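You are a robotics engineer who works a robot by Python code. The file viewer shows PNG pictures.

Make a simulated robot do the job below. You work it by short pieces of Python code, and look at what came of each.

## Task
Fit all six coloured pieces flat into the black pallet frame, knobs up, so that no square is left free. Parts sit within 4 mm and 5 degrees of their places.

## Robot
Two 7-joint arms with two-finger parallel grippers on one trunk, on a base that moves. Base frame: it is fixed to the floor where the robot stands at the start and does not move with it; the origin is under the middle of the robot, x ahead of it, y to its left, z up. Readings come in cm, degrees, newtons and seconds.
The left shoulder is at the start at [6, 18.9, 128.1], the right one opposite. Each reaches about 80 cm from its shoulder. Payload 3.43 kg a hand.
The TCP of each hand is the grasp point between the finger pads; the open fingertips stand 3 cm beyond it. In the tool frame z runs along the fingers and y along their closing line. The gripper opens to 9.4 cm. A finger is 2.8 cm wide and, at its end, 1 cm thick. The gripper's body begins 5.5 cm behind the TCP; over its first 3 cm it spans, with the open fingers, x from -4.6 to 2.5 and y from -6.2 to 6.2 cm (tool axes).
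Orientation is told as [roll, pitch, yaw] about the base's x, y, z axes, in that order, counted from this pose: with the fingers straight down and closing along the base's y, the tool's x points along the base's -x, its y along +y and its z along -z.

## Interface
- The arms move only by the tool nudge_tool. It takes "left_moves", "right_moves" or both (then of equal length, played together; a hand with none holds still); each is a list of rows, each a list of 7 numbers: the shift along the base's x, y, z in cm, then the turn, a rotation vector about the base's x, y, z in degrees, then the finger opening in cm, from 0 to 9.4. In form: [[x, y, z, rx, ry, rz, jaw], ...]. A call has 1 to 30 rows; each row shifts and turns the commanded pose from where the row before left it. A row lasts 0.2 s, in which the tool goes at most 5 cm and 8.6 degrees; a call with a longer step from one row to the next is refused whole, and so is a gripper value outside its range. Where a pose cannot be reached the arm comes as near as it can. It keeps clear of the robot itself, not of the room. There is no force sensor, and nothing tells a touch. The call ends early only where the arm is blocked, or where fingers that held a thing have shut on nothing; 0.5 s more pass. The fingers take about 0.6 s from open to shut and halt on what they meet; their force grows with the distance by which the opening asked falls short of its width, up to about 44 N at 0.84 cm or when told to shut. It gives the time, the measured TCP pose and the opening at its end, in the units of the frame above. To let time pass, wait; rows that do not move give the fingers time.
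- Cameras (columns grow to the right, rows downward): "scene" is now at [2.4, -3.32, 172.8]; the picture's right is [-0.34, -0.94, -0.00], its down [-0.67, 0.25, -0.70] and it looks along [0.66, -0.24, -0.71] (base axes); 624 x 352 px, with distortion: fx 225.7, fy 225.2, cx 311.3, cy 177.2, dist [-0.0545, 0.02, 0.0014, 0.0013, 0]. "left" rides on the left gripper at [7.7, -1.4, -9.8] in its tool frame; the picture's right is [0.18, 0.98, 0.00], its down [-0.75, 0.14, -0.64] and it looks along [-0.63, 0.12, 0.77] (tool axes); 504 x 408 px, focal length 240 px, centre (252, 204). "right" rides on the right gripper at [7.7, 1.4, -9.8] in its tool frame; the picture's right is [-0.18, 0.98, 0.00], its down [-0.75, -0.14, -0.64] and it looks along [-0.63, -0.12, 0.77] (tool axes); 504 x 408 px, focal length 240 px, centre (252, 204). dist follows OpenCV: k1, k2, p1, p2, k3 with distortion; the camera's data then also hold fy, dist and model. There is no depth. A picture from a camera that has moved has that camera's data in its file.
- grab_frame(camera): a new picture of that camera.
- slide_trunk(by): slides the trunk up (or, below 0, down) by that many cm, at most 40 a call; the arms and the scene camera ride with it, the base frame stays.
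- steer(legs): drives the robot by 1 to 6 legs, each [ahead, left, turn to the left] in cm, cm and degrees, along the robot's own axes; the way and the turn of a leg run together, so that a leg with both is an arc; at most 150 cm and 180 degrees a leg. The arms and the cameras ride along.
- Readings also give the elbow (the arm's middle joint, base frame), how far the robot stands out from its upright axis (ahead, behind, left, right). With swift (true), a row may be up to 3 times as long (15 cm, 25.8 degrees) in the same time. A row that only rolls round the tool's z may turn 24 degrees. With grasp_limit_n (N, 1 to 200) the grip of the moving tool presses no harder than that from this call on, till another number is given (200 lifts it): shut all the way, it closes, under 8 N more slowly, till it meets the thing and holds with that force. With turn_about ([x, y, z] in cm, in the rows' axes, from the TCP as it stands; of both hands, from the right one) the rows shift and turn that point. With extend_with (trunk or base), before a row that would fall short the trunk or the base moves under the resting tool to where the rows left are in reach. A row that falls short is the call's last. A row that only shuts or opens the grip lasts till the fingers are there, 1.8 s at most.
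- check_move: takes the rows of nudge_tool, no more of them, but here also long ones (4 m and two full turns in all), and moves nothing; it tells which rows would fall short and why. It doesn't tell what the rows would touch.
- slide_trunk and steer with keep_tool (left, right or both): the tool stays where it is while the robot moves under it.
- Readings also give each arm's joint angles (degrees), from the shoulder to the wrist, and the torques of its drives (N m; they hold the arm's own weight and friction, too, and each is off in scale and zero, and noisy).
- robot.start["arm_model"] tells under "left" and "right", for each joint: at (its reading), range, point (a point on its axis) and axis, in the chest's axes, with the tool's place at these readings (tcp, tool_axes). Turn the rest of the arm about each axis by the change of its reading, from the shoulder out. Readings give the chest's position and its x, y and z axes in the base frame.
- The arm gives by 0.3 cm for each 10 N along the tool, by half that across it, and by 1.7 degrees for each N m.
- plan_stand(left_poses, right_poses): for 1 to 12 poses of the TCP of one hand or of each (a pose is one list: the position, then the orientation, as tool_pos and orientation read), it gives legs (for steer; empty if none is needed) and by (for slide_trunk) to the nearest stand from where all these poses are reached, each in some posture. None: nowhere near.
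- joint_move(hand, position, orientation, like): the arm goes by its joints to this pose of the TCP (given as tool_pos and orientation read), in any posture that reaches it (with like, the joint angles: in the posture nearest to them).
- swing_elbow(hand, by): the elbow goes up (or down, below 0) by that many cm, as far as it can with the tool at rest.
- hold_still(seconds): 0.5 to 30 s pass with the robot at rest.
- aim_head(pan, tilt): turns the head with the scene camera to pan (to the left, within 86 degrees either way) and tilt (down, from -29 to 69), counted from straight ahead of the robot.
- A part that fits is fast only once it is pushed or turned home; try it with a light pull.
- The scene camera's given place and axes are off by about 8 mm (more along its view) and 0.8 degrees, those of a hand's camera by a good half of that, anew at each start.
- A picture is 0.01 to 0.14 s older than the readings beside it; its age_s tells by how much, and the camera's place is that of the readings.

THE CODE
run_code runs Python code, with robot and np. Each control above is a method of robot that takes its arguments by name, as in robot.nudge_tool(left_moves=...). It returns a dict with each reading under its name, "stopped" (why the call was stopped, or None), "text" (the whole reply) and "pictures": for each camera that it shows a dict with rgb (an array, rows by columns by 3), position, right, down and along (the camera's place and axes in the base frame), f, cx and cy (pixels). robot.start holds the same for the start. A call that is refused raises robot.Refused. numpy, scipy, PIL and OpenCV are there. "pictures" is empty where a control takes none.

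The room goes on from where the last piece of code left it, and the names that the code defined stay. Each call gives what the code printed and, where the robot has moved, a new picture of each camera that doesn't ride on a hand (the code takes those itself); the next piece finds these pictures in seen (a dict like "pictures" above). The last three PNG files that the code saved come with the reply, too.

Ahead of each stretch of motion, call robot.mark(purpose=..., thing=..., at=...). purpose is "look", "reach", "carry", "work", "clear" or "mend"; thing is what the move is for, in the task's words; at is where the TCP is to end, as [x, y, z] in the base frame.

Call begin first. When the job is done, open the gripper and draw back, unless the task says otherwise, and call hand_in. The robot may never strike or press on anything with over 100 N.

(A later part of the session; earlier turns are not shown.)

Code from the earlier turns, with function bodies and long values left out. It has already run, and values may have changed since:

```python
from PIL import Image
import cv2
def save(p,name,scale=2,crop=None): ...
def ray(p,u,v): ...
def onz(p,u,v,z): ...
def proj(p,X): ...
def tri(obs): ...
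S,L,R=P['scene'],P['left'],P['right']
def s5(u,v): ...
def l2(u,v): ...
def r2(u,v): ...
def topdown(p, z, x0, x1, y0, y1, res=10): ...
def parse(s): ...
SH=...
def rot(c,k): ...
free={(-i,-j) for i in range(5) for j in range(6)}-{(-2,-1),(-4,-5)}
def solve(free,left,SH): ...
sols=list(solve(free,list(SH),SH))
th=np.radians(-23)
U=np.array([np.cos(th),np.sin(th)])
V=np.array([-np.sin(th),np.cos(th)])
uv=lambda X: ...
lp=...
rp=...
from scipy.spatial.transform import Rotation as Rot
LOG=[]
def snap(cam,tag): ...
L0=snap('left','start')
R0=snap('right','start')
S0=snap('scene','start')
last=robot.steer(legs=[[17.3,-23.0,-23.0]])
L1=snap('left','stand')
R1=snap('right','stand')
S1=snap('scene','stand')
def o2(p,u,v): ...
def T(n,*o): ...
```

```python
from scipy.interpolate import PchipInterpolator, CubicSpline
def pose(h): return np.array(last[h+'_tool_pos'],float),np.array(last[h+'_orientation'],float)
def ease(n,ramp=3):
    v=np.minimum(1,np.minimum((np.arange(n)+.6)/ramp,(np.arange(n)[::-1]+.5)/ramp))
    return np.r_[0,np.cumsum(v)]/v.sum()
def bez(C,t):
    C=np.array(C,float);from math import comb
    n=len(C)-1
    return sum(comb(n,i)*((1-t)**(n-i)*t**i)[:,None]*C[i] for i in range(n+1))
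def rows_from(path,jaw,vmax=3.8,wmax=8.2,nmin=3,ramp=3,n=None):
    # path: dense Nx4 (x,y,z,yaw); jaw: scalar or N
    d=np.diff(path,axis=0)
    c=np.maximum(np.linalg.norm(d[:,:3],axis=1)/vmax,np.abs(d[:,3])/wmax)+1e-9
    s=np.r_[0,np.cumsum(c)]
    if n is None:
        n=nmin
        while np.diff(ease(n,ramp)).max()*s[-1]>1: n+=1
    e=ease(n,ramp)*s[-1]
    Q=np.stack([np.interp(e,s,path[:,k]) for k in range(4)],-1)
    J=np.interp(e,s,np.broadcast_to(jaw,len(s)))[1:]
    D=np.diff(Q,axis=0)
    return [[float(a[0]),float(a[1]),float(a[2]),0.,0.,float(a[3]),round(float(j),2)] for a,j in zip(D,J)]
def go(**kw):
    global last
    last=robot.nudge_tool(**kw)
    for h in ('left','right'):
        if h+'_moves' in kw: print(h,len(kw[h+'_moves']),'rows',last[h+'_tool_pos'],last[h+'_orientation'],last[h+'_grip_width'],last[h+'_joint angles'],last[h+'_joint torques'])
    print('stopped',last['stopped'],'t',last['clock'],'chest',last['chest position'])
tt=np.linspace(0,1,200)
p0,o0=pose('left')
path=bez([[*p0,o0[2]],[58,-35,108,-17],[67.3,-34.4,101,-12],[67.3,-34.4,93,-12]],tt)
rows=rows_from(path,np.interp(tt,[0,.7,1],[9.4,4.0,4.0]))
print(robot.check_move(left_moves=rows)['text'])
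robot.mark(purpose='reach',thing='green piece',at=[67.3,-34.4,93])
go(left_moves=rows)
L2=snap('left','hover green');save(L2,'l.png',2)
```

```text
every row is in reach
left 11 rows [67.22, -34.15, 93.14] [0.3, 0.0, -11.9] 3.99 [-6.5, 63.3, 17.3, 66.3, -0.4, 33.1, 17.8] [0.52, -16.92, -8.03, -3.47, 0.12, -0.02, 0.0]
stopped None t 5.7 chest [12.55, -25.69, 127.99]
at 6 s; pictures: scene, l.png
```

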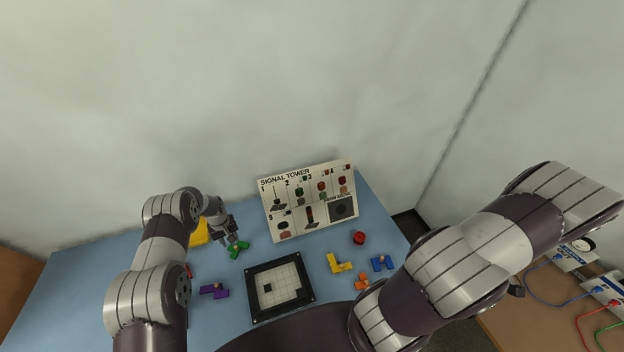

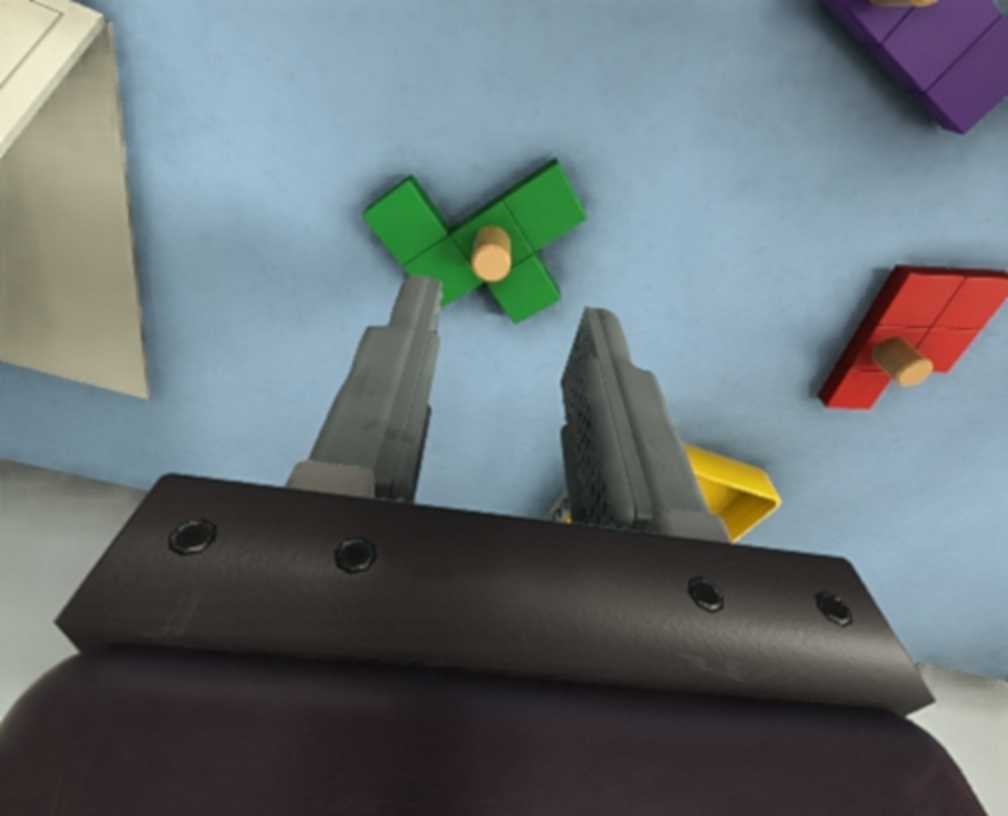

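```python
def zoom(p,box,sc=8,grid=10):
    x0,y0,x1,y1=box
    im=np.array(Image.fromarray(np.asarray(p['rgb']).astype(np.uint8)).crop(box).resize(((x1-x0)*sc,(y1-y0)*sc),Image.BICUBIC))
    if grid:
      for x in range(-(-x0//grid)*grid,x1,grid):
        for y in range(-(-y0//grid)*grid,y1,grid):
            c=(int((x-x0+.5)*sc),int((y-y0+.5)*sc));cv2.circle(im,c,1,(255,0,255),-1)
            if y<y0+grid: cv2.putText(im,str(x),(c[0]-12,12),0,0.4,(255,255,0),1)
            if x<x0+grid: cv2.putText(im,str(y),(0,c[1]+4),0,0.4,(255,255,0),1)
    return im
def avg(cam,tag,n=4):
    p=snap(cam,tag);a=[np.asarray(p['rgb'],float)]
    for _ in range(n-1): a.append(np.asarray(robot.grab_frame(camera=cam)['pictures'][cam]['rgb'],float))
    print('frame diff',np.abs(a[0]-a[-1]).mean())
    p['rgb']=np.mean(a,0);return p
L2b=avg('left','hover green');LOG.pop()
Image.fromarray(np.hstack([zoom(L1,(110,120,185,230)),zoom(L1,(310,150,385,260))])).save('a.png')
Image.fromarray(np.hstack([zoom(L2,(160,130,235,240)),zoom(L2,(270,145,345,255))])).save('b.png')
B0=np.diag([-1.,1,-1])
def toolR(o): return Rot.from_euler('xyz',o,degrees=True).as_matrix()@B0
for p in (L0,L1,L2,R0,R1):
    Rt=toolR(p['to']);print(Rt.T@(p['position']-p['tp']),Rt.T@p['right'],Rt.T@p['along'])
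```

```text
frame diff 3.947273122211848
[ 7.837 -1.466 -9.712] [0.184 0.983 0.002] [-0.633  0.117  0.765]
[ 7.798 -1.462 -9.632] [ 0.183  0.983 -0.   ] [-0.63   0.117  0.767]
[ 7.7   -1.286 -9.667] [ 0.184  0.983 -0.001] [-0.631  0.119  0.767]
[ 7.667  1.43  -9.687] [-0.183  0.983 -0.002] [-0.631 -0.116  0.767]
[ 7.775  1.456 -9.687] [-0.185  0.983 -0.001] [-0.628 -0.118  0.769]
at 6 s; pictures: a.png, b.png
```

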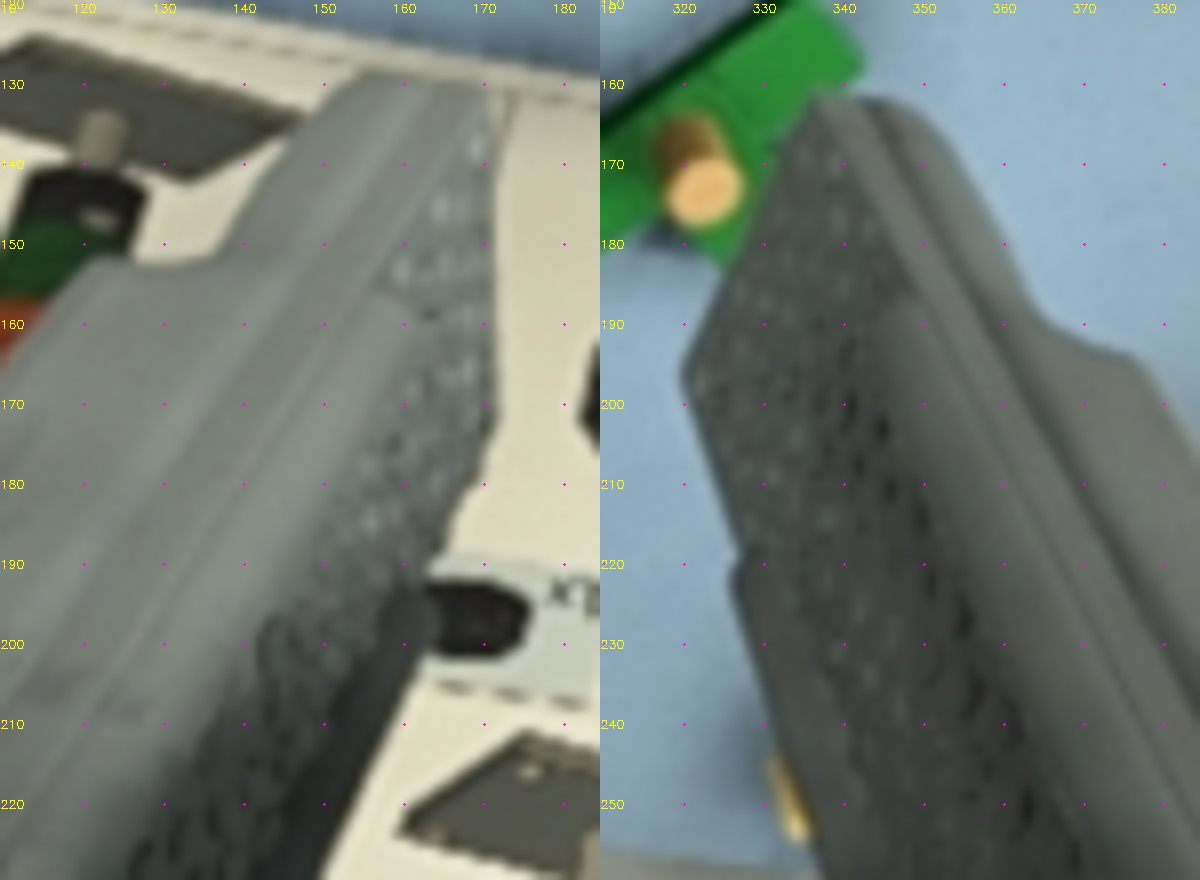

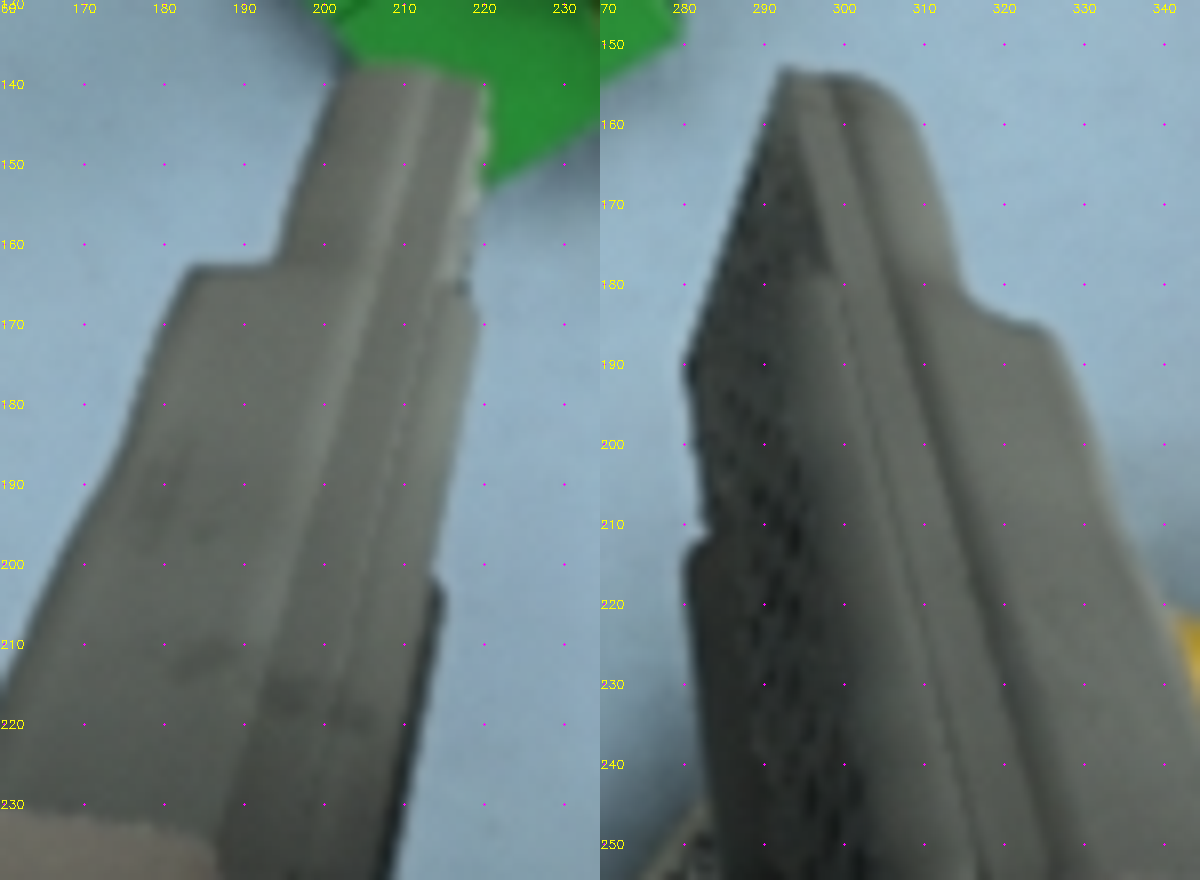

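```python
src=r'''
from scipy.ndimage import map_coordinates, gaussian_filter1d
PV={};PM={};PS={}
def addp(n,v,s,m=None):
    PV[n]=float(v);PM[n]=float(v if m is None else m);PS[n]=float(s)
DN=['p','g','h','kr','kh','cw','hw','gb','PA','PB','SA','SB','sz','pz','one']
for n,v,s in [('p',2.8,.1),('g',.1,.1),('h',1.0,.3),('kr',.8,.1),('kh',2.8,.5),('cw',.05,.1),('hw',1.0,.4),('gb',.05,.1),('PA',10.6,.5),('PB',12,.5),('SA',9.6,.5),('SB',11,.5),('sz',.1,.15),('pz',0,.1),('one',1,1e-6),('zt',79.5,2),('zf',80.2,2)]: addp(n,v,s)
for c,(st,sr) in {'left':(.35,.4),'right':(.35,.4),'scene':(1.,.8)}.items():
    for k in range(3): addp(f'{c}.t{k}',0,st);addp(f'{c}.r{k}',0,sr)
    addp(c+'.f',0,.003)
def LV(**k):
    v=np.zeros(len(DN))
    for n,x in k.items(): v[DN.index(n)]=x
    return v
def orth(M):
    u,_,vt=np.linalg.svd(M);return u@vt
NOM={}
for c,s in (('left',1),('right',-1)):
    r=np.array([.184*s,.983,0]);a=np.array([-.6305,.118*s,.767]);NOM[c]=(np.array([7.74,-1.43*s,-9.72]),orth(np.stack([r,np.cross(a,r),a],1)))
IM={}
def addimg(name,p,st=.04,sr=.07):
    p['name']=name;IM[name]=p;c=p['cam']
    Rc=orth(np.stack([p['right'],p['down'],p['along']],1));tc=np.array(p['position'],float)
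    if c!='scene':
        R1=Rc@NOM[c][1].T;R2=toolR(p['to']);Rt=orth(R1+R2)
        p['Rt']=Rt;p['tt']=.5*(tc-Rt@NOM[c][0]+p['tp'])
    else: p['Rt']=Rc;p['tt']=tc
    for k in range(3): addp(f'{name}.t{k}',0,st);addp(f'{name}.r{k}',0,sr)
    p['F']=np.asarray(p['rgb'],float)
def six(V,n): return np.array([V[f'{n}.t{k}'] for k in range(3)]),cv2.Rodrigues(np.radians([V[f'{n}.r{k}'] for k in range(3)]))[0]
def sixn(n): return [f'{n}.{a}{k}' for a in 'tr' for k in range(3)]
def toolpose(V,im):
    p=IM[im];dt,dR=six(V,im);return p['tt']+dt,dR@p['Rt']
def camintool(V,c):
    dt,dR=six(V,c)
    if c=='scene': return dt,dR
    return NOM[c][0]+dt,dR@NOM[c][1]
def cam(V,im):
    p=IM[im];c=p['cam'];t,R=toolpose(V,im);tc,Rc=camintool(V,c);M=R@Rc;k=1+V[c+'.f']
    q={'position':t+R@tc,'right':M[:,0],'down':M[:,1],'along':M[:,2],'f':p['f']*k,'cx':p['cx']-.5,'cy':p['cy']-.5,'rgb':p['rgb']}
    if 'dist' in p: q['dist']=p['dist'];q['fy']=p['fy']*k
    return q
def Rz(d):
    a=np.radians(d);return np.array([[np.cos(a),-np.sin(a),0],[np.sin(a),np.cos(a),0],[0,0,1]])
def addobj(o,x,y,a,z=None):
    addp(o+'.x',x,3);addp(o+'.y',y,3);addp(o+'.a',a,20)
    if '@h' in o: addp(o+'.z',z,.5);addp(o+'.rx',0,1.);addp(o+'.ry',0,1.5)
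def objnames(o):
    if o=='tool': return []
    return [o+'.x',o+'.y',o+'.a']+([o+'.z',o+'.rx',o+'.ry'] if '@h' in o else ['zt'] if '@t' in o else ['zf'])
def objpose(V,o,im=None):
    if '@h' in o:
        t,R=toolpose(V,im);R=R@B0
        return t+R@np.array([V[o+'.x'],V[o+'.y'],V[o+'.z']]),R@cv2.Rodrigues(np.radians([V[o+'.rx'],V[o+'.ry'],0.]))[0]@Rz(V[o+'.a'])
    return np.array([V[o+'.x'],V[o+'.y'],V['zt' if '@t' in o else 'zf']]),Rz(V[o+'.a'])
def dims(V): return np.array([V[n] for n in DN])
DIRS=[(1,0),(-1,0),(0,1),(0,-1)]
def piece_samples(n):
    cs=SH[n];A=[];Tn=[];N=[];K=[]
    for a,b in cs:
        for da,db in DIRS:
            if (a+da,b+db) in cs: continue
            for s in np.linspace(-.36,.36,6):
                for kind,z in (('top',LV(h=1)),('bot',LV())):
                    A.append([LV(p=a+da/2-db*s,g=-da),LV(p=b+db/2+da*s,g=-db),z]);Tn.append([-db,da,0]);N.append([da,db,0]);K.append(kind)
    for t in np.arange(20)*np.pi/10:
        A.append([LV(kr=np.cos(t)),LV(kr=np.sin(t)),LV(h=1,kh=1)]);Tn.append([-np.sin(t),np.cos(t),0]);N.append([np.cos(t),np.sin(t),0]);K.append('knob')
    return np.array(A),np.array(Tn,float),np.array(N,float),np.array(K)
def frame_samples():
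    A=[];Tn=[];N=[];K=[]
    for (i,j) in free:
        a,b=i+2,j+2.5
        for da,db in DIRS:
            nb=(i+da,j+db)
            for s in np.linspace(-.33,.33,4):
                if nb in free:
                    if da+db>0: A.append([LV(p=a+da/2-db*s),LV(p=b+db/2+da*s),LV()]);Tn.append([-db,da,0]);N.append([da,db,0]);K.append('line')
                else:
                    w='gb' if nb in ((-2,-1),(-4,-5)) else 'cw'
                    for kind,z in (('wtop',LV(hw=1)),('wbot',LV())):
                        A.append([LV(p=a+da/2-db*s,**{w:da}),LV(p=b+db/2+da*s,**{w:db}),z]);Tn.append([-db,da,0]);N.append([-da,-db,0]);K.append(kind)
    for da,db in DIRS:
        for s in np.linspace(-.92,.92,16):
            A.append([LV(PA=da-db*s),LV(PB=db+da*s),LV(pz=1)]);Tn.append([-db,da,0]);N.append([da,db,0]);K.append('plate')
    return np.array(A),np.array(Tn,float),np.array(N,float),np.array(K)
def samples(o): return frame_samples() if o=='frame' else piece_samples(o.split('@')[0])
def boxes(V,o,im,m):
    p,g,h=V['p'],V['g'],V['h'];B=[]
    if o=='tool':
        w=IM[im]['gw']/2;t,R=toolpose(V,im)
        for s in (1,-1):
            for (y0,y1,z0,z1,x) in ((w-.15,w+1.15,.3,3.15,1.5),(w-.15,w+1.9,-6,.7,1.6),(w,w+2.3,-7,-3.5,1.9)):
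                B.append(([-x,min(s*y0,s*y1),z0],[x,max(s*y0,s*y1),z1]))
        B.append(([-5,-6.4,-14],[2.6,6.4,-5.3]));B.append(([-50,-50,-14],[2.6,50,-6.3]))
        return t,R,B
    t,R=objpose(V,o,im)
    if o=='frame':
        hw=V['hw']+m;a=2.5*p+V['cw']-m;b=3*p+V['cw']-m;w=1.2
        B=[([a,-b-w,0],[a+w,b+w,hw]),([-a-w,-b-w,0],[-a,b+w,hw]),([-a-w,b,0],[a+w,b+w,hw]),([-a-w,-b-w,0],[a+w,-b,hw])]
        for i,j in ((-2,-1),(-4,-5)):
            e=p/2-V['gb']+m;B.append(([(i+2)*p-e,(j+2.5)*p-e,0],[(i+2)*p+e,(j+2.5)*p+e,hw]))
    else:
        e=p/2-g+m;cs=SH[o.split('@')[0]]
        for a,b in cs:
            for da,db in ((0,0),(1,0),(0,1)):
                if (a+da,b+db) in cs: B.append(([a*p-e,b*p-e,-m],[(a+da)*p+e,(b+db)*p+e,h+m]))
    return t,R,B
def hit(X,C,t,R,B):
    x=(X-t)@R;d=(C-t)@R-x;d[np.abs(d)<1e-9]=1e-9;H=np.zeros(len(X),bool)
    for lo,hi in B:
        a=(np.array(lo)-x)/d;b=(np.array(hi)-x)/d
        t0=np.minimum(a,b).max(1);t1=np.maximum(a,b).min(1);H|=(t1>np.maximum(t0,0))&(t0<1)
    return H
def hitknob(X,C,t,R,V):
    x=(X-t)@R;d=(C-t)@R-x;H=np.zeros(len(X),bool)
    for z in np.linspace(V['h'],V['h']+V['kh']+.1,12):
        s=(z-x[:,2])/d[:,2];H|=np.linalg.norm(x[:,:2]+s[:,None]*d[:,:2],axis=1)<V['kr']+.25
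    return H
BL={};PRES={}
def measure(im,o,rad=3,V=PV,kinds=None,sig=.45):
    q=cam(V,im);C=q['position'];A,Tn,N,K=samples(o);t,R=objpose(V,o,im);F=IM[im]['F']
    X=(A@dims(V))@R.T+t;Nw=N@R.T;u=proj(q,X);tg=proj(q,X+.05*Tn@R.T)-u;tg/=np.linalg.norm(tg,axis=1)[:,None]
    n=np.stack([tg[:,1],-tg[:,0]],1);n*=np.sign(((proj(q,X+.05*Nw)-u)*n).sum(1))[:,None]
    hh=V['hw'] if o=='frame' else V['h'];isb=(K=='bot')|(K=='wbot')
    sw=((proj(q,X+np.where(isb,hh,-hh)[:,None]*R[:,2])-u)*n).sum(1)*np.where(isb,-1,1)
    ok=(u[:,0]>5)&(u[:,1]>5)&(u[:,0]<F.shape[1]-6)&(u[:,1]<F.shape[0]-6)&((X-C)@q['along']>2)
    ok&=~((K=='top')&(sw>.3)&(sw<3))&~((K=='bot')&(sw<3))&~((K=='wtop')&(sw>0))&~((K=='wbot')&(sw<=0))&~((K=='plate')&(sw>0))
    if kinds: ok&=np.isin(K,kinds)
    for o2 in PRES[im]+(['tool'] if IM[im]['cam']!='scene' else []):
        if o2==o:
            ok&=~hit(X,C,*boxes(V,o2,im,-.02))
            if o=='frame': ok&=~((K=='line')&hit(X,C,*boxes(V,o2,im,.3)))
        else: ok&=~hit(X,C,*boxes(V,o2,im,.3 if o=='frame' else .05))
        if '@' in o2: ok&=~(hitknob(X,C,*objpose(V,o2,im),V)&~((K=='knob')&(o2==o)))
    s=np.arange(-rad-2,rad+2.01,.25);out=[]
    for i in np.where(ok)[0]:
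        w=np.array([-.5,0,.5]) if K[i]=='knob' else np.arange(-2,2.1,1.) if K[i]=='line' else np.array([-1.,0,1.])
        pts=u[i]+s[:,None,None]*n[i]+w[None,:,None]*tg[i]
        pr=np.stack([map_coordinates(F[...,c],[pts[...,1],pts[...,0]],order=1,mode='nearest').mean(1) for c in range(3)],1)
        lum=pr.mean(1);thr=5
        if K[i]=='line': sc=gaussian_filter1d(lum-lum.mean(),3.5,order=2)*16;thr=1.5
        elif K[i] in('wtop','wbot','plate'): sc=gaussian_filter1d(lum,2.5,order=1)*4;thr=12
        else:
            G=gaussian_filter1d(pr,2.5,axis=0,order=1)*4
            if K[i]=='top' and sw[i]>0: c=pr[:6].mean(0);sc=-G@(c/np.linalg.norm(c));thr=4
            elif K[i]=='bot':
                sc=np.linalg.norm(G,axis=1);sc[s<-sw[i]/2]=0
                c=np.array(COL[o.split('@')[0]],float);c/=np.linalg.norm(c);sc=np.where(sc>0,np.linalg.norm(G-(G@c)[:,None]*c,axis=1),0)
            else: sc=np.linalg.norm(G,axis=1);thr=8
        sc2=np.where(np.abs(s)<=rad,sc*np.exp(-.5*(s/(1.5*rad))**2),-1);j=int(sc2.argmax())
        for _ in range(3):
            if 1<j<len(s)-2: j+=int(np.argmax(sc[j-1:j+2]))-1
        if sc[j]<thr or abs(s[j])>=rad: continue
        den=sc[j-1]-2*sc[j]+sc[j+1];ds=np.clip(.5*(sc[j-1]-sc[j+1])/den,-1,1) if den<0 else 0
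        out.append((i,s[j]+.25*ds))
    if len(out)<4: BL.pop((im,o),None);return 0
    I=np.array([a for a,_ in out]);m=u[I]+np.array([b for _,b in out])[:,None]*n[I];A=A[I];n=n[I];K=K[I]
    sg=sig*np.where(K=='bot',2.5,np.where(K=='plate',1.5,1))*max(1,np.sqrt(len(I)/40))
    def f(V):
        t,R=objpose(V,o,im);return ((proj(cam(V,im),(A@dims(V))@R.T+t)-m)*n).sum(1)
    c=IM[im]['cam']
    BL[(im,o)]=dict(f=f,sg=sg,names=[d for k,d in enumerate(DN) if np.abs(A[...,k]).max()>0]+objnames(o)+sixn(im)+sixn(c)+[c+'.f'],m=m,K=K,rob=.6)
    return len(I)
def addpts(im,o,pts,sig=.8):
    A=np.array([a for a,_ in pts]);m=np.array([b for _,b in pts],float);c=IM[im]['cam']
    def f(V):
        t,R=objpose(V,o,im);return (proj(cam(V,im),(A@dims(V))@R.T+t)-m).ravel()
    BL[(im,o,'pts')]=dict(f=f,sg=sig,names=[d for k,d in enumerate(DN) if np.abs(A[...,k]).max()>0]+objnames(o)+sixn(im)+sixn(c)+[c+'.f'],rob=2.5)
SD={}
def fit(it=4,keys=None,only=None,robk=1):
    names=list(only or PV);ix={n:i for i,n in enumerate(names)}
    for _ in range(it):
        H=np.diag([1/PS[n]**2 for n in names]);g=np.array([(PV[n]-PM[n])/PS[n]**2 for n in names])
        for k in (keys or BL):
            if k not in BL: continue
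            b=BL[k];ns=[n for n in b['names'] if n in ix]
            if not ns: continue
            r=b['f'](PV);J=[]
            for n in ns:
                v=PV[n];PV[n]=v+1e-4;J.append((b['f'](PV)-r)/1e-4);PV[n]=v
            J=np.array(J).T;w=1/(1+(r/(b['rob']*robk))**2)/b['sg']**2;I=[ix[n] for n in ns]
            H[np.ix_(I,I)]+=J.T@(w[:,None]*J);g[I]+=J.T@(w*r)
        Cv=np.linalg.inv(H);d=-Cv@g
        for n in names: PV[n]+=d[ix[n]];SD[n]=np.sqrt(Cv[ix[n],ix[n]])
def show(*ns): print('  '.join(f'{n}={PV[n]:.3f}({SD.get(n,0):.3f})' for n in ns))
def resid(sel=None):
    print('; '.join(f"{'/'.join(k)} n={len(r)} med={np.median(np.abs(r)):.2f}" for k,b in BL.items() if sel is None or k[0] in sel for r in [b['f'](PV)]))
def overlay(im,box=None,sc=3,objs=None):
    p=IM[im];box=box or (0,0,p['F'].shape[1],min(270,p['F'].shape[0]));I=np.ascontiguousarray(zoom(p,box,sc,0));q=cam(PV,im)
    cv=lambda u:tuple(int(round(x)) for x in np.clip(((u-np.array(box[:2])+.5)*sc-.5),-9999,9999))
    for o in (objs or PRES[im]):
        A,Tn,N,K=samples(o);t,R=objpose(PV,o,im);X=(A@dims(PV))@R.T+t
        for u,k,x in zip(proj(q,X),K,X):
            if k!='bot' and (x-q['position'])@q['along']>2: cv2.circle(I,cv(u),1,(0,255,255),-1)
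        if (im,o) in BL:
            for u in BL[(im,o)]['m']: cv2.circle(I,cv(u),1,(255,0,255),-1)
    return I
'''
open('lib.py','w').write(src);exec(src)
COL={'green':(35,140,50),'red':(200,35,30),'purple':(110,55,150),'yellow':(230,195,20),'orange':(235,100,25),'blue':(25,65,160)}
Image.fromarray(np.hstack([zoom(R0,(140,160,215,260)),zoom(R1,(320,135,395,235))])).save('a.png')
Image.fromarray(np.vstack([zoom(L1,(20,230,260,320),5),zoom(L1,(240,270,480,360),5)])).save('b.png')
Image.fromarray(np.vstack([zoom(R1,(20,260,260,350),5),zoom(R1,(240,230,480,320),5)])).save('c.png')
```

```text
at 6 s; pictures: a.png, b.png, c.png
```

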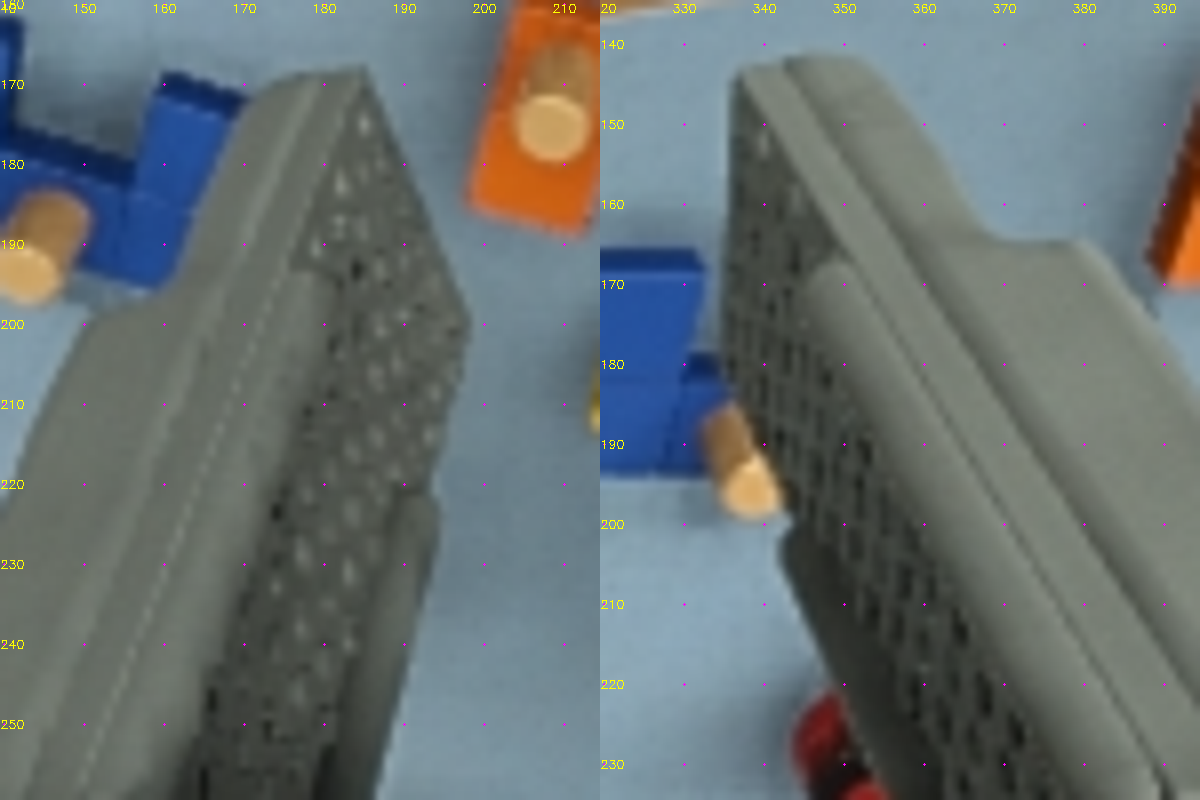

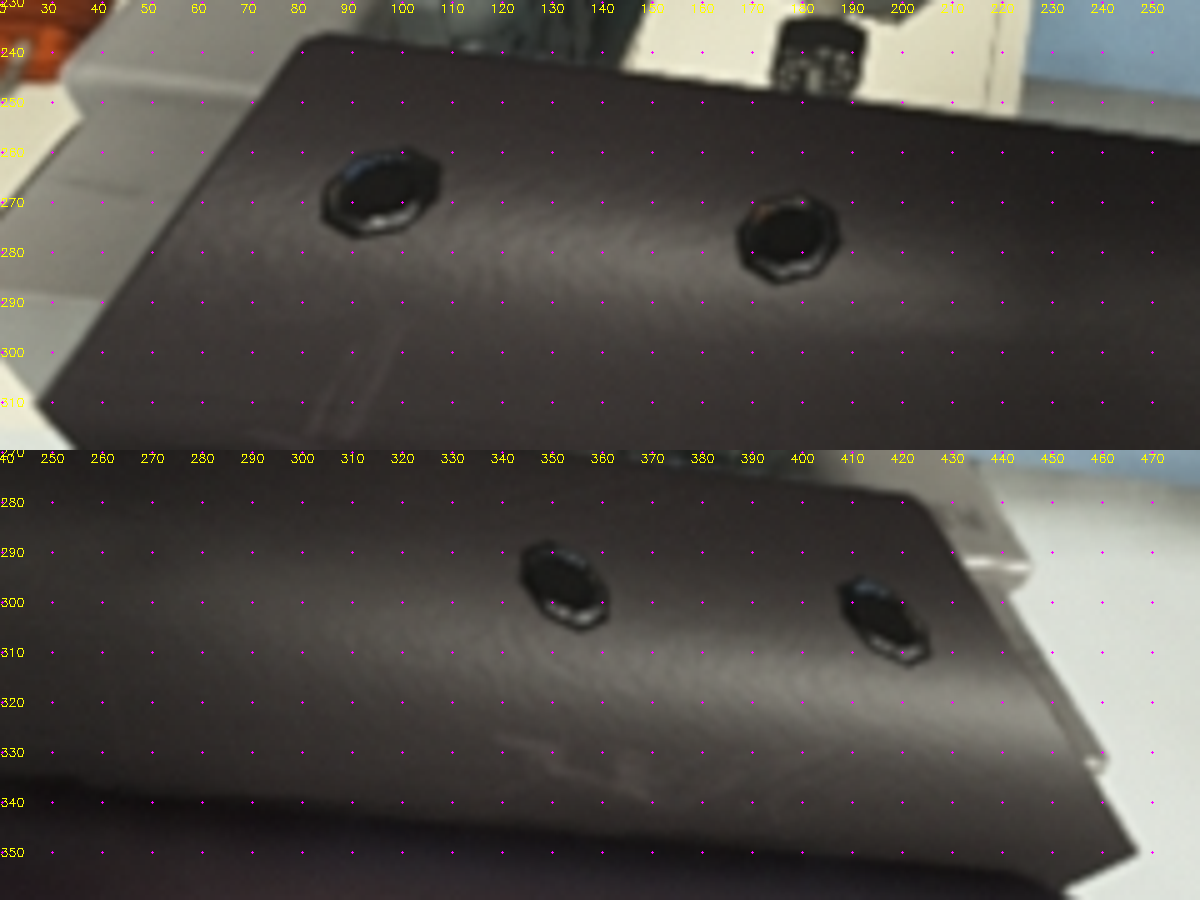

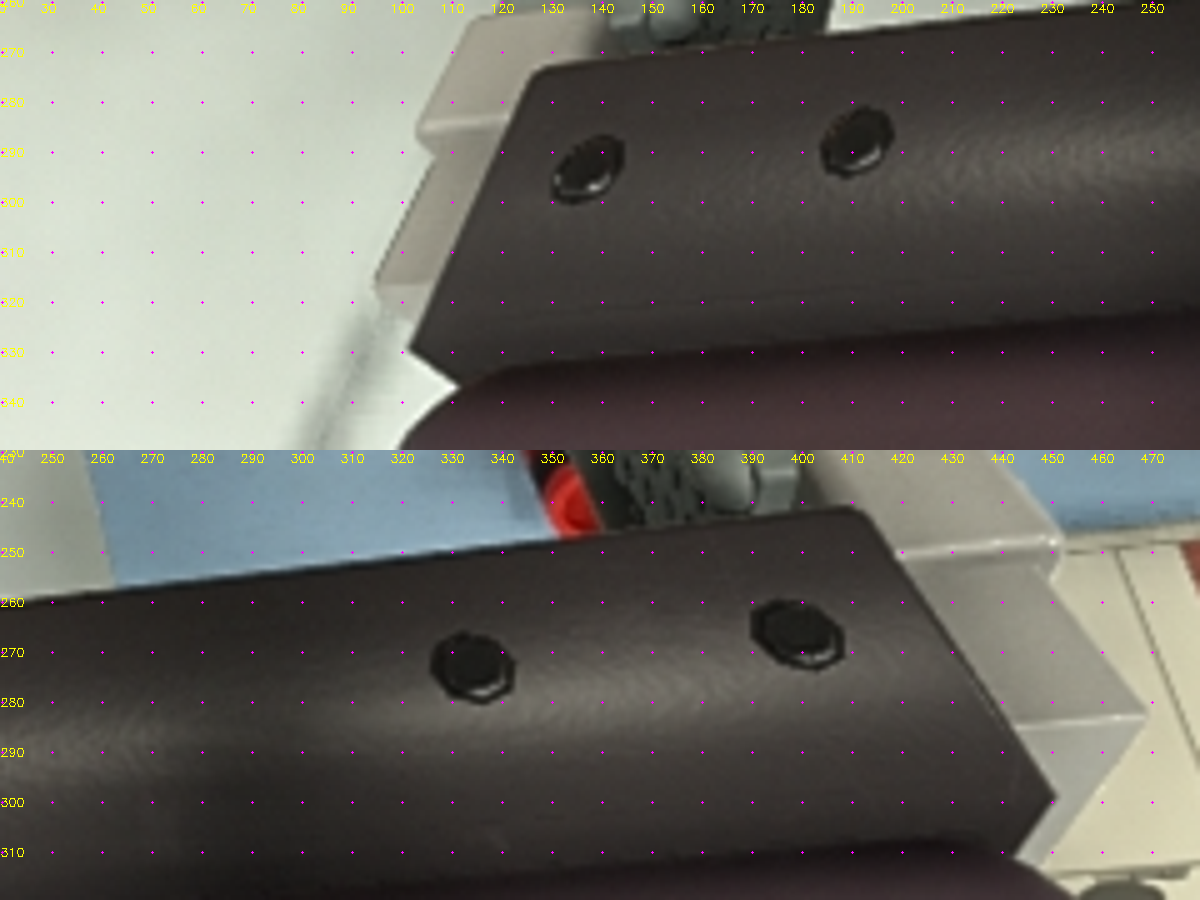

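```python
L2['rgb']=L2b['rgb']
for n,p in (('L0',L0),('L1',L1),('L2',L2),('R0',R0),('R1',R1),('S0',S0),('S1',S1)): addimg(n,p)
for n,v,s in [('fw',1.35,.15),('fe',0,.08),('fz',3,.05),('fx',0,.02),('s1',1.9,1),('s2',3.5,1),('sx',2.4,.4),('szz',-6.2,1),('c1x',2.3,.5),('c1y',4.3,1),('c1z',-7,1),('c2x',2,.7),('c2y',4.3,1),('c2z',-5,1)]: addp(n,v,s)
def toolblock(key,c,fn,m,names,sig=.5):
    m=np.array(m,float)
    def f(V):
        t,R=camintool(V,c);x=(np.array(fn(V))-t)@R
        return (240.2*(1+V[c+'.f'])*x[:,:2]/x[:,2:]+[251.5,203.5]-m).ravel()
    BL[('grip',key)]=dict(f=f,sg=sig,names=names+sixn(c)+[c+'.f'],rob=1.5)
def fingers(key,c,gw,obs):
    addp('gw'+key,gw,.025)
    toolblock(key,c,lambda V:[[V['fx']+sx*V['fw'],sy*(V['gw'+key]/2+V['fe']),V['fz']] for sx,sy,_ in obs],[o[2] for o in obs],['fw','fe','fz','fx','gw'+key])
fingers('L94','left',9.42,[(1,-1,(170.7,131.3)),(-1,-1,(171.6,173)),(1,1,(336.3,161.0)),(-1,1,(319.4,195.8))])
fingers('L40','left',3.99,[(1,-1,(220.3,139.5)),(1,1,(292.2,152.8)),(-1,1,(279.9,189.3))])
fingers('R94','right',9.41,[(1,-1,(184.7,167.5)),(-1,-1,(198.4,200)),(1,1,(336.3,142.7)),(-1,1,(334.2,179))])
body=lambda V:[[V['sx'],y,V['szz']] for y in (-V['s2'],-V['s1'],V['s1'],V['s2'])]+[[V['c1x'],s*V['c1y'],V['c1z']] for s in (-1,1)]+[[V['c2x'],s*V['c2y'],V['c2z']] for s in (-1,1)]
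bn=['sx','szz','s1','s2','c1x','c1y','c1z','c2x','c2y','c2z']
toolblock('Lb','left',body,[(95.9,268.1),(177.3,277.3),(352.4,296.6),(416.1,303.4),(26.5,310.4),(467.2,350.2),(81,236.2),(423,278.7)],bn)
toolblock('Rb','right',body,[(137.2,293.5),(191.0,288.0),(334.1,273.1),(399.0,266.4),(101.3,329.0),(451.0,298.8),(126.7,273.7),(411.7,240.5)],bn)
fit(6,robk=30);fit(4)
show(*sixn('left'));show(*sixn('right'));show('fw','fe','fz',*bn)
for k,b in BL.items(): print(k,b['f'](PV).round(1))
addobj('frame',43.8,-39.2,-23.3)
for o,x,y,a in [('green',67.6,-34.6,31),('red',74,-13.7,-3),('purple',59.3,-20.7,-33),('yellow',33,-62.2,-29),('orange',22.5,-64.2,-34),('blue',23.5,-77,-36)]: addobj(o+'@t',x,y,a)
scr=lambda a,b:[LV(SA=a),LV(SB=b),LV(sz=1)]
kn=[LV(),LV(),LV(h=1,kh=1)]
h2=lambda u,v:(u/2-.5,v/2-.5)
s12=lambda u,v:(320+u/12-.5,205+v/12-.5)
addpts('L0','frame',[(scr(-1,1),(314/4-.5,77/4-.5)),(scr(1,1),(241/4-.5,536/4-.5))])
addpts('L1','frame',[(scr(1,1),h2(659.5,212.5)),(scr(1,-1),h2(379.5,154.5))])
addpts('R0','frame',[(scr(-1,-1),(100+884/4-.5,130+267/4-.5))])
addpts('R1','frame',[(scr(1,-1),h2(982,440.5))])
addpts('S0','frame',[(scr(1,1),s12(150,120)),(scr(1,-1),s12(697,145)),(scr(-1,1),s12(150,566)),(scr(-1,-1),s12(765,590))])
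for im,o,u,v in [('L0','green',120,380),('L1','green',645,347),('L2','green',491,262),('L0','red',344,454),('L1','red',877,361),('L2','red',913,371),('L1','purple',826,217),('R0','orange',418,351),('R1','orange',827,307),('R0','yellow',470,439),('R1','yellow',874,386),('R0','blue',286,388),('R1','blue',677.5,392)]:
    addpts(im,o+'@t',[(kn,h2(u,v))],1)
fit(5,robk=10);fit(4);resid()
show(*sixn('left'));show(*sixn('right'));show('zt','zf','h','kh','frame.x','frame.y','frame.a')
for o in SH: show(o+'@t.x',o+'@t.y')
allo=['frame']+[o+'@t' for o in SH]
for im in IM: PRES[im]=list(allo)
Image.fromarray(overlay('L1',sc=3)).save('a.png');Image.fromarray(overlay('L2',sc=3)).save('b.png');Image.fromarray(overlay('R0',(100,130,400,260),sc=4)).save('c.png')
```

```text
left.t0=-0.374(0.084)  left.t1=0.062(0.040)  left.t2=0.258(0.110)  left.r0=0.406(0.095)  left.r1=0.122(0.270)  left.r2=-0.166(0.143)
right.t0=0.855(0.094)  right.t1=-0.535(0.034)  right.t2=-0.580(0.118)  right.r0=-0.131(0.087)  right.r1=-0.138(0.272)  right.r2=-0.191(0.140)
fw=1.341(0.015)  fe=0.052(0.032)  fz=3.009(0.049)  sx=2.261(0.093)  szz=-6.285(0.099)  s1=2.168(0.035)  s2=3.951(0.063)  c1x=2.213(0.087)  c1y=4.714(0.067)  c1z=-7.300(0.096)  c2x=2.179(0.084)  c2y=4.743(0.067)  c2z=-5.395(0.097)
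('grip', 'L94') [-0.1 -0.3  0.1 -0.5  0.1 -0.4  0.3  0.3]
('grip', 'L40') [ 0.2  0.4 -0.3 -0.1 -0.2  0.4]
('grip', 'R94') [ 0.2  0.2 -0.1 -0.5  0.  -0.   0.4  0.3]
('grip', 'Lb') [ 0.   0.1 -0.  -0.1 -0.1 -0.   0.1  0.3 -0.1  0.1 -0.  -0.5  0.1  0.1  0.   0.1]
('grip', 'Rb') [ 0.2  0.1 -0.2 -0.  -0.1 -0.1 -0.  -0.2 -0.1  0.5 -0.2 -0.1  0.  -0.2  0.2  0. ]
grip/L94 n=8 med=0.23; grip/L40 n=6 med=0.22; grip/R94 n=8 med=0.19; grip/Lb n=16 med=0.07; grip/Rb n=16 med=0.11; L0/frame/pts n=4 med=0.06; L1/frame/pts n=4 med=0.19; R0/frame/pts n=2 med=0.14; R1/frame/pts n=2 med=0.24; S0/frame/pts n=8 med=0.24; L0/green@t/pts n=2 med=0.39; L1/green@t/pts n=2 med=0.04; L2/green@t/pts n=2 med=0.21; L0/red@t/pts n=2 med=0.05; L1/red@t/pts n=2 med=0.28; L2/red@t/pts n=2 med=0.19; L1/purple@t/pts n=2 med=0.01; R0/orange@t/pts n=2 med=0.04; R1/orange@t/pts n=2 med=0.04; R0/yellow@t/pts n=2 med=0.13; R1/yellow@t/pts n=2 med=0.11; R0/blue@t/pts n=2 med=0.39; R1/blue@t/pts n=2 med=0.31
left.t0=-0.347(0.074)  left.t1=0.056(0.032)  left.t2=0.270(0.105)  left.r0=0.398(0.078)  left.r1=-0.012(0.183)  left.r2=-0.198(0.112)
right.t0=0.882(0.084)  right.t1=-0.543(0.027)  right.t2=-0.569(0.111)  right.r0=-0.142(0.075)  right.r1=-0.231(0.186)  right.r2=-0.244(0.114)
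zt=79.116(0.587)  zf=80.518(0.243)  h=0.991(0.297)  kh=2.776(0.486)  frame.x=44.179(0.129)  frame.y=-39.269(0.080)  frame.a=-22.866(0.233)
red@t.x=74.098(0.165)  red@t.y=-13.805(0.168)
purple@t.x=59.195(0.201)  purple@t.y=-21.161(0.195)
green@t.x=68.039(0.134)  green@t.y=-34.712(0.087)
yellow@t.x=31.980(0.261)  yellow@t.y=-62.390(0.148)
orange@t.x=21.465(0.196)  orange@t.y=-64.399(0.127)
blue@t.x=23.111(0.218)  blue@t.y=-76.928(0.159)
at 6 s; pictures: a.png, b.png, c.png
```

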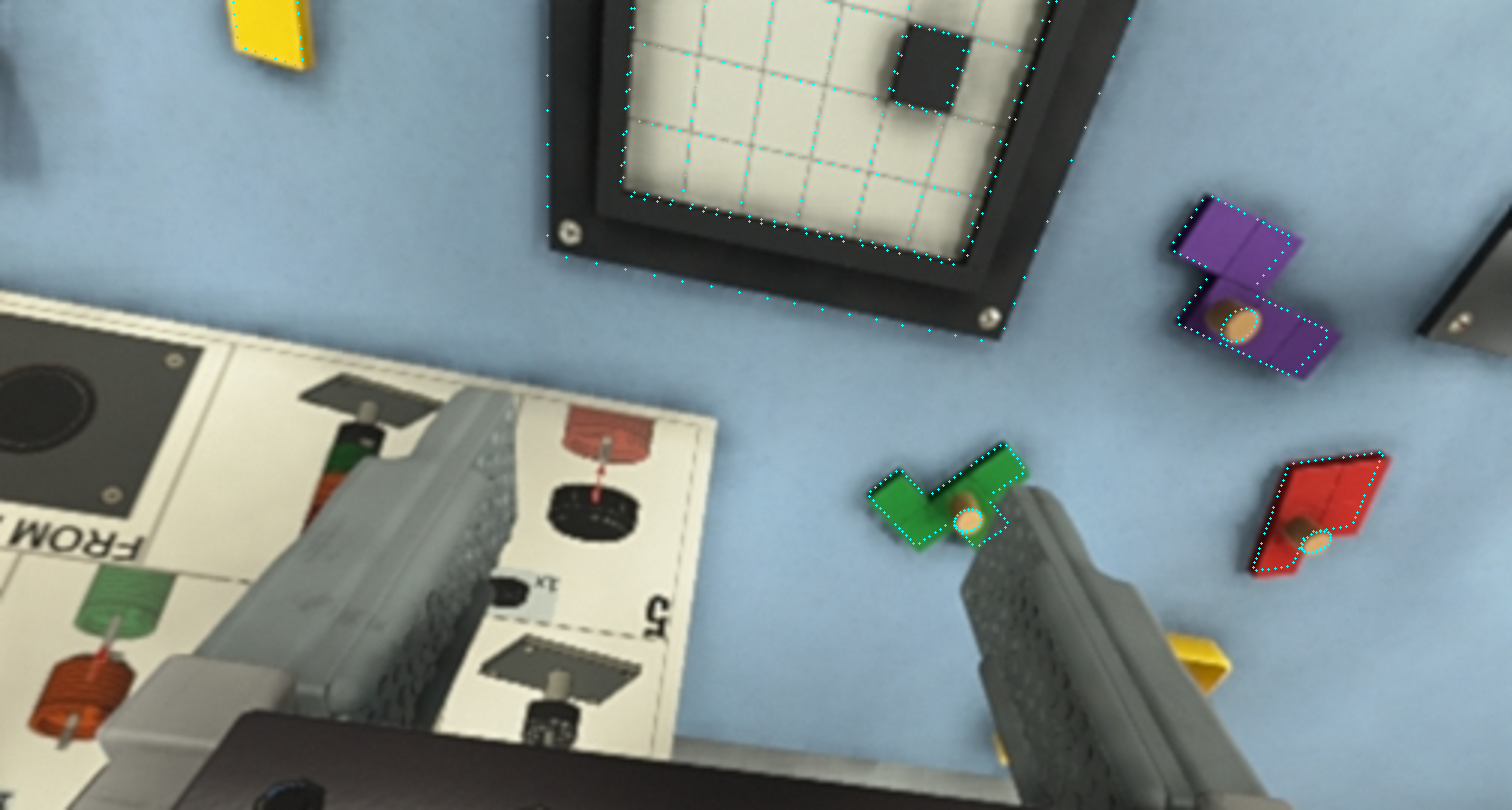

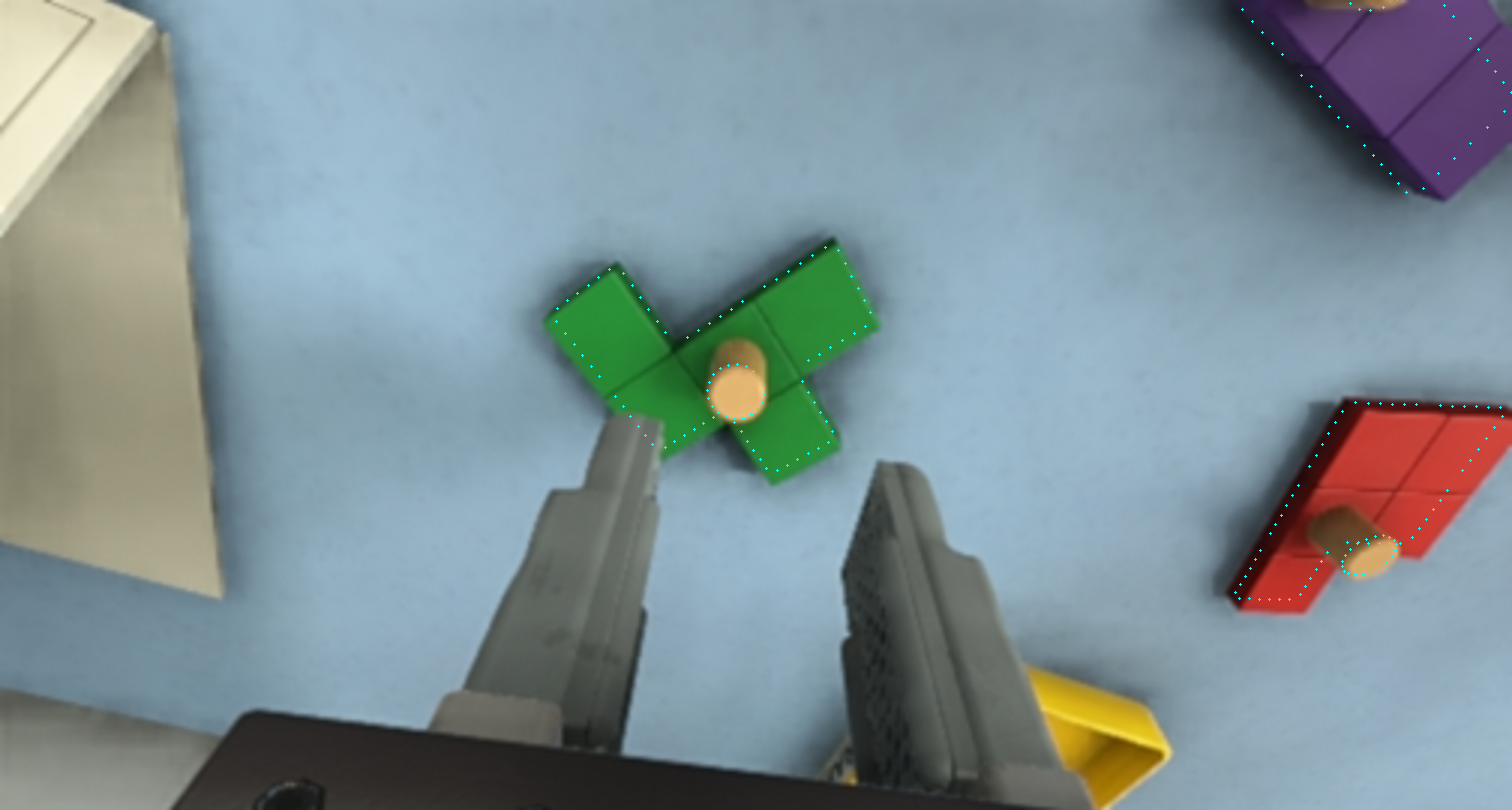

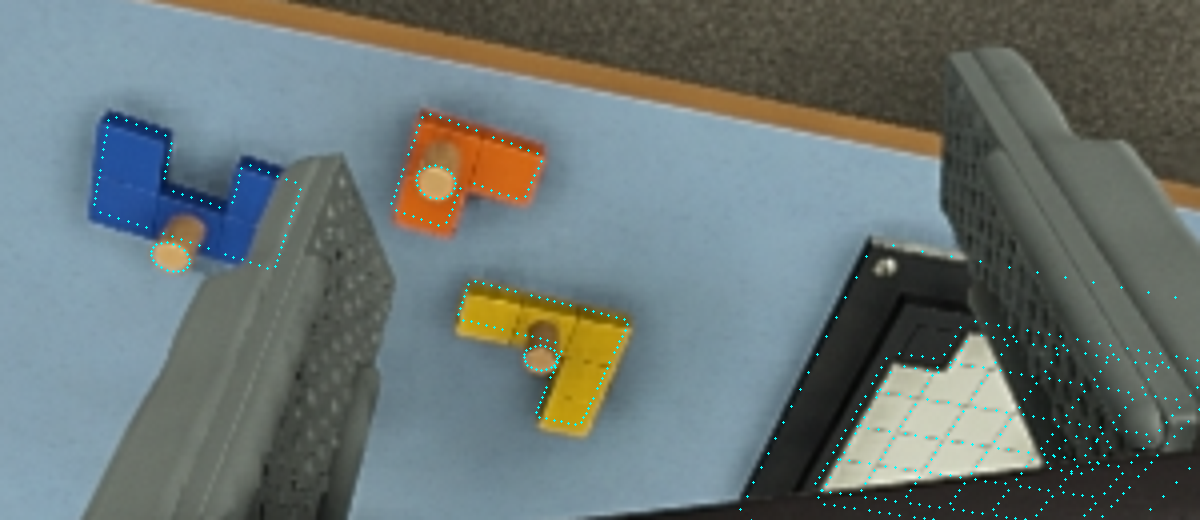

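```python
PV['zt']=79.8;PV['kh']=2.1;PV['PA']=10.4;PV['PB']=11.8
hi=['L0','L1','L2','R0','R1']
for rad in (3,2,1.5):
    for im in hi:
        for o in PRES[im]: measure(im,o,rad)
    fit(3,robk=rad/1.5)
resid(hi)
def summary():
    show(*sixn('left'),'left.f');show(*sixn('right'),'right.f');show(*DN[:-1]);show('zt','zf','frame.x','frame.y','frame.a')
summary()
for o in SH: show(o+'@t.x',o+'@t.y',o+'@t.a')
for im in hi: show(*sixn(im))
Image.fromarray(overlay('L1',(170,0,480,200),sc=5)).save('a.png');Image.fromarray(overlay('L2',(160,0,504,220),sc=4)).save('b.png');Image.fromarray(overlay('R0',(100,130,400,260),sc=5)).save('c.png')
```

```text
L0/frame/pts n=4 med=0.15; L1/frame/pts n=4 med=0.06; R0/frame/pts n=2 med=0.30; R1/frame/pts n=2 med=0.10; L0/green@t/pts n=2 med=0.84; L1/green@t/pts n=2 med=0.50; L2/green@t/pts n=2 med=0.46; L0/red@t/pts n=2 med=0.33; L1/red@t/pts n=2 med=0.47; L2/red@t/pts n=2 med=0.96; L1/purple@t/pts n=2 med=0.91; R0/orange@t/pts n=2 med=0.26; R1/orange@t/pts n=2 med=0.85; R0/yellow@t/pts n=2 med=0.69; R1/yellow@t/pts n=2 med=0.99; R0/blue@t/pts n=2 med=0.17; R1/blue@t/pts n=2 med=0.72; L0/frame n=83 med=0.08; L0/red@t n=70 med=0.15; L0/purple@t n=22 med=0.10; L0/green@t n=31 med=0.08; L1/frame n=194 med=0.07; L1/red@t n=80 med=0.17; L1/purple@t n=90 med=0.11; L1/green@t n=33 med=0.19; L1/yellow@t n=17 med=0.18; L2/red@t n=95 med=0.14; L2/green@t n=60 med=0.10; R0/frame n=56 med=0.08; R0/yellow@t n=93 med=0.11; R0/orange@t n=58 med=0.08; R0/blue@t n=64 med=0.09; R1/yellow@t n=72 med=0.19; R1/orange@t n=50 med=0.14; R1/blue@t n=16 med=0.06; L2/purple@t n=20 med=0.12
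left.t0=-0.305(0.064)  left.t1=0.063(0.020)  left.t2=0.296(0.100)  left.r0=0.404(0.047)  left.r1=-0.244(0.079)  left.r2=-0.168(0.066)  left.f=-0.004(0.002)
right.t0=0.924(0.075)  right.t1=-0.563(0.018)  right.t2=-0.552(0.106)  right.r0=-0.177(0.056)  right.r1=-0.382(0.087)  right.r2=-0.340(0.075)  right.f=-0.004(0.002)
p=2.799(0.006)  g=0.053(0.007)  h=0.959(0.035)  kr=0.796(0.007)  kh=2.173(0.015)  cw=0.045(0.022)  hw=0.858(0.046)  gb=0.044(0.021)  PA=10.432(0.063)  PB=11.951(0.060)  SA=9.386(0.053)  SB=10.915(0.050)  sz=0.077(0.081)  pz=-0.029(0.088)
zt=80.146(0.123)  zf=80.788(0.122)  frame.x=44.147(0.071)  frame.y=-39.225(0.036)  frame.a=-22.933(0.105)
red@t.x=74.035(0.093)  red@t.y=-13.966(0.050)  red@t.a=-3.987(0.292)
purple@t.x=59.168(0.077)  purple@t.y=-21.108(0.038)  purple@t.a=-32.003(0.154)
green@t.x=67.983(0.083)  green@t.y=-34.676(0.037)  green@t.a=31.545(0.218)
yellow@t.x=32.082(0.076)  yellow@t.y=-62.310(0.050)  yellow@t.a=-26.827(0.331)
orange@t.x=21.431(0.071)  orange@t.y=-64.318(0.043)  orange@t.a=-29.452(0.416)
blue@t.x=23.001(0.078)  blue@t.y=-76.668(0.058)  blue@t.a=-33.297(0.471)
L0.t0=-0.023(0.036)  L0.t1=0.004(0.037)  L0.t2=0.011(0.037)  L0.r0=-0.024(0.056)  L0.r1=-0.001(0.061)  L0.r2=-0.038(0.054)
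L1.t0=-0.008(0.033)  L1.t1=-0.004(0.033)  L1.t2=0.003(0.032)  L1.r0=0.024(0.054)  L1.r1=0.001(0.056)  L1.r2=0.037(0.051)
L2.t0=0.023(0.036)  L2.t1=-0.020(0.032)  L2.t2=-0.040(0.032)  L2.r0=0.021(0.059)  L2.r1=-0.057(0.063)  L2.r2=-0.003(0.057)
R0.t0=0.016(0.036)  R0.t1=-0.010(0.034)  R0.t2=0.040(0.036)  R0.r0=-0.029(0.058)  R0.r1=-0.050(0.060)  R0.r2=0.048(0.059)
R1.t0=-0.008(0.037)  R1.t1=0.029(0.037)  R1.t2=-0.014(0.037)  R1.r0=0.047(0.062)  R1.r1=0.056(0.059)  R1.r2=-0.003(0.059)
at 6 s; pictures: a.png, b.png, c.png
```

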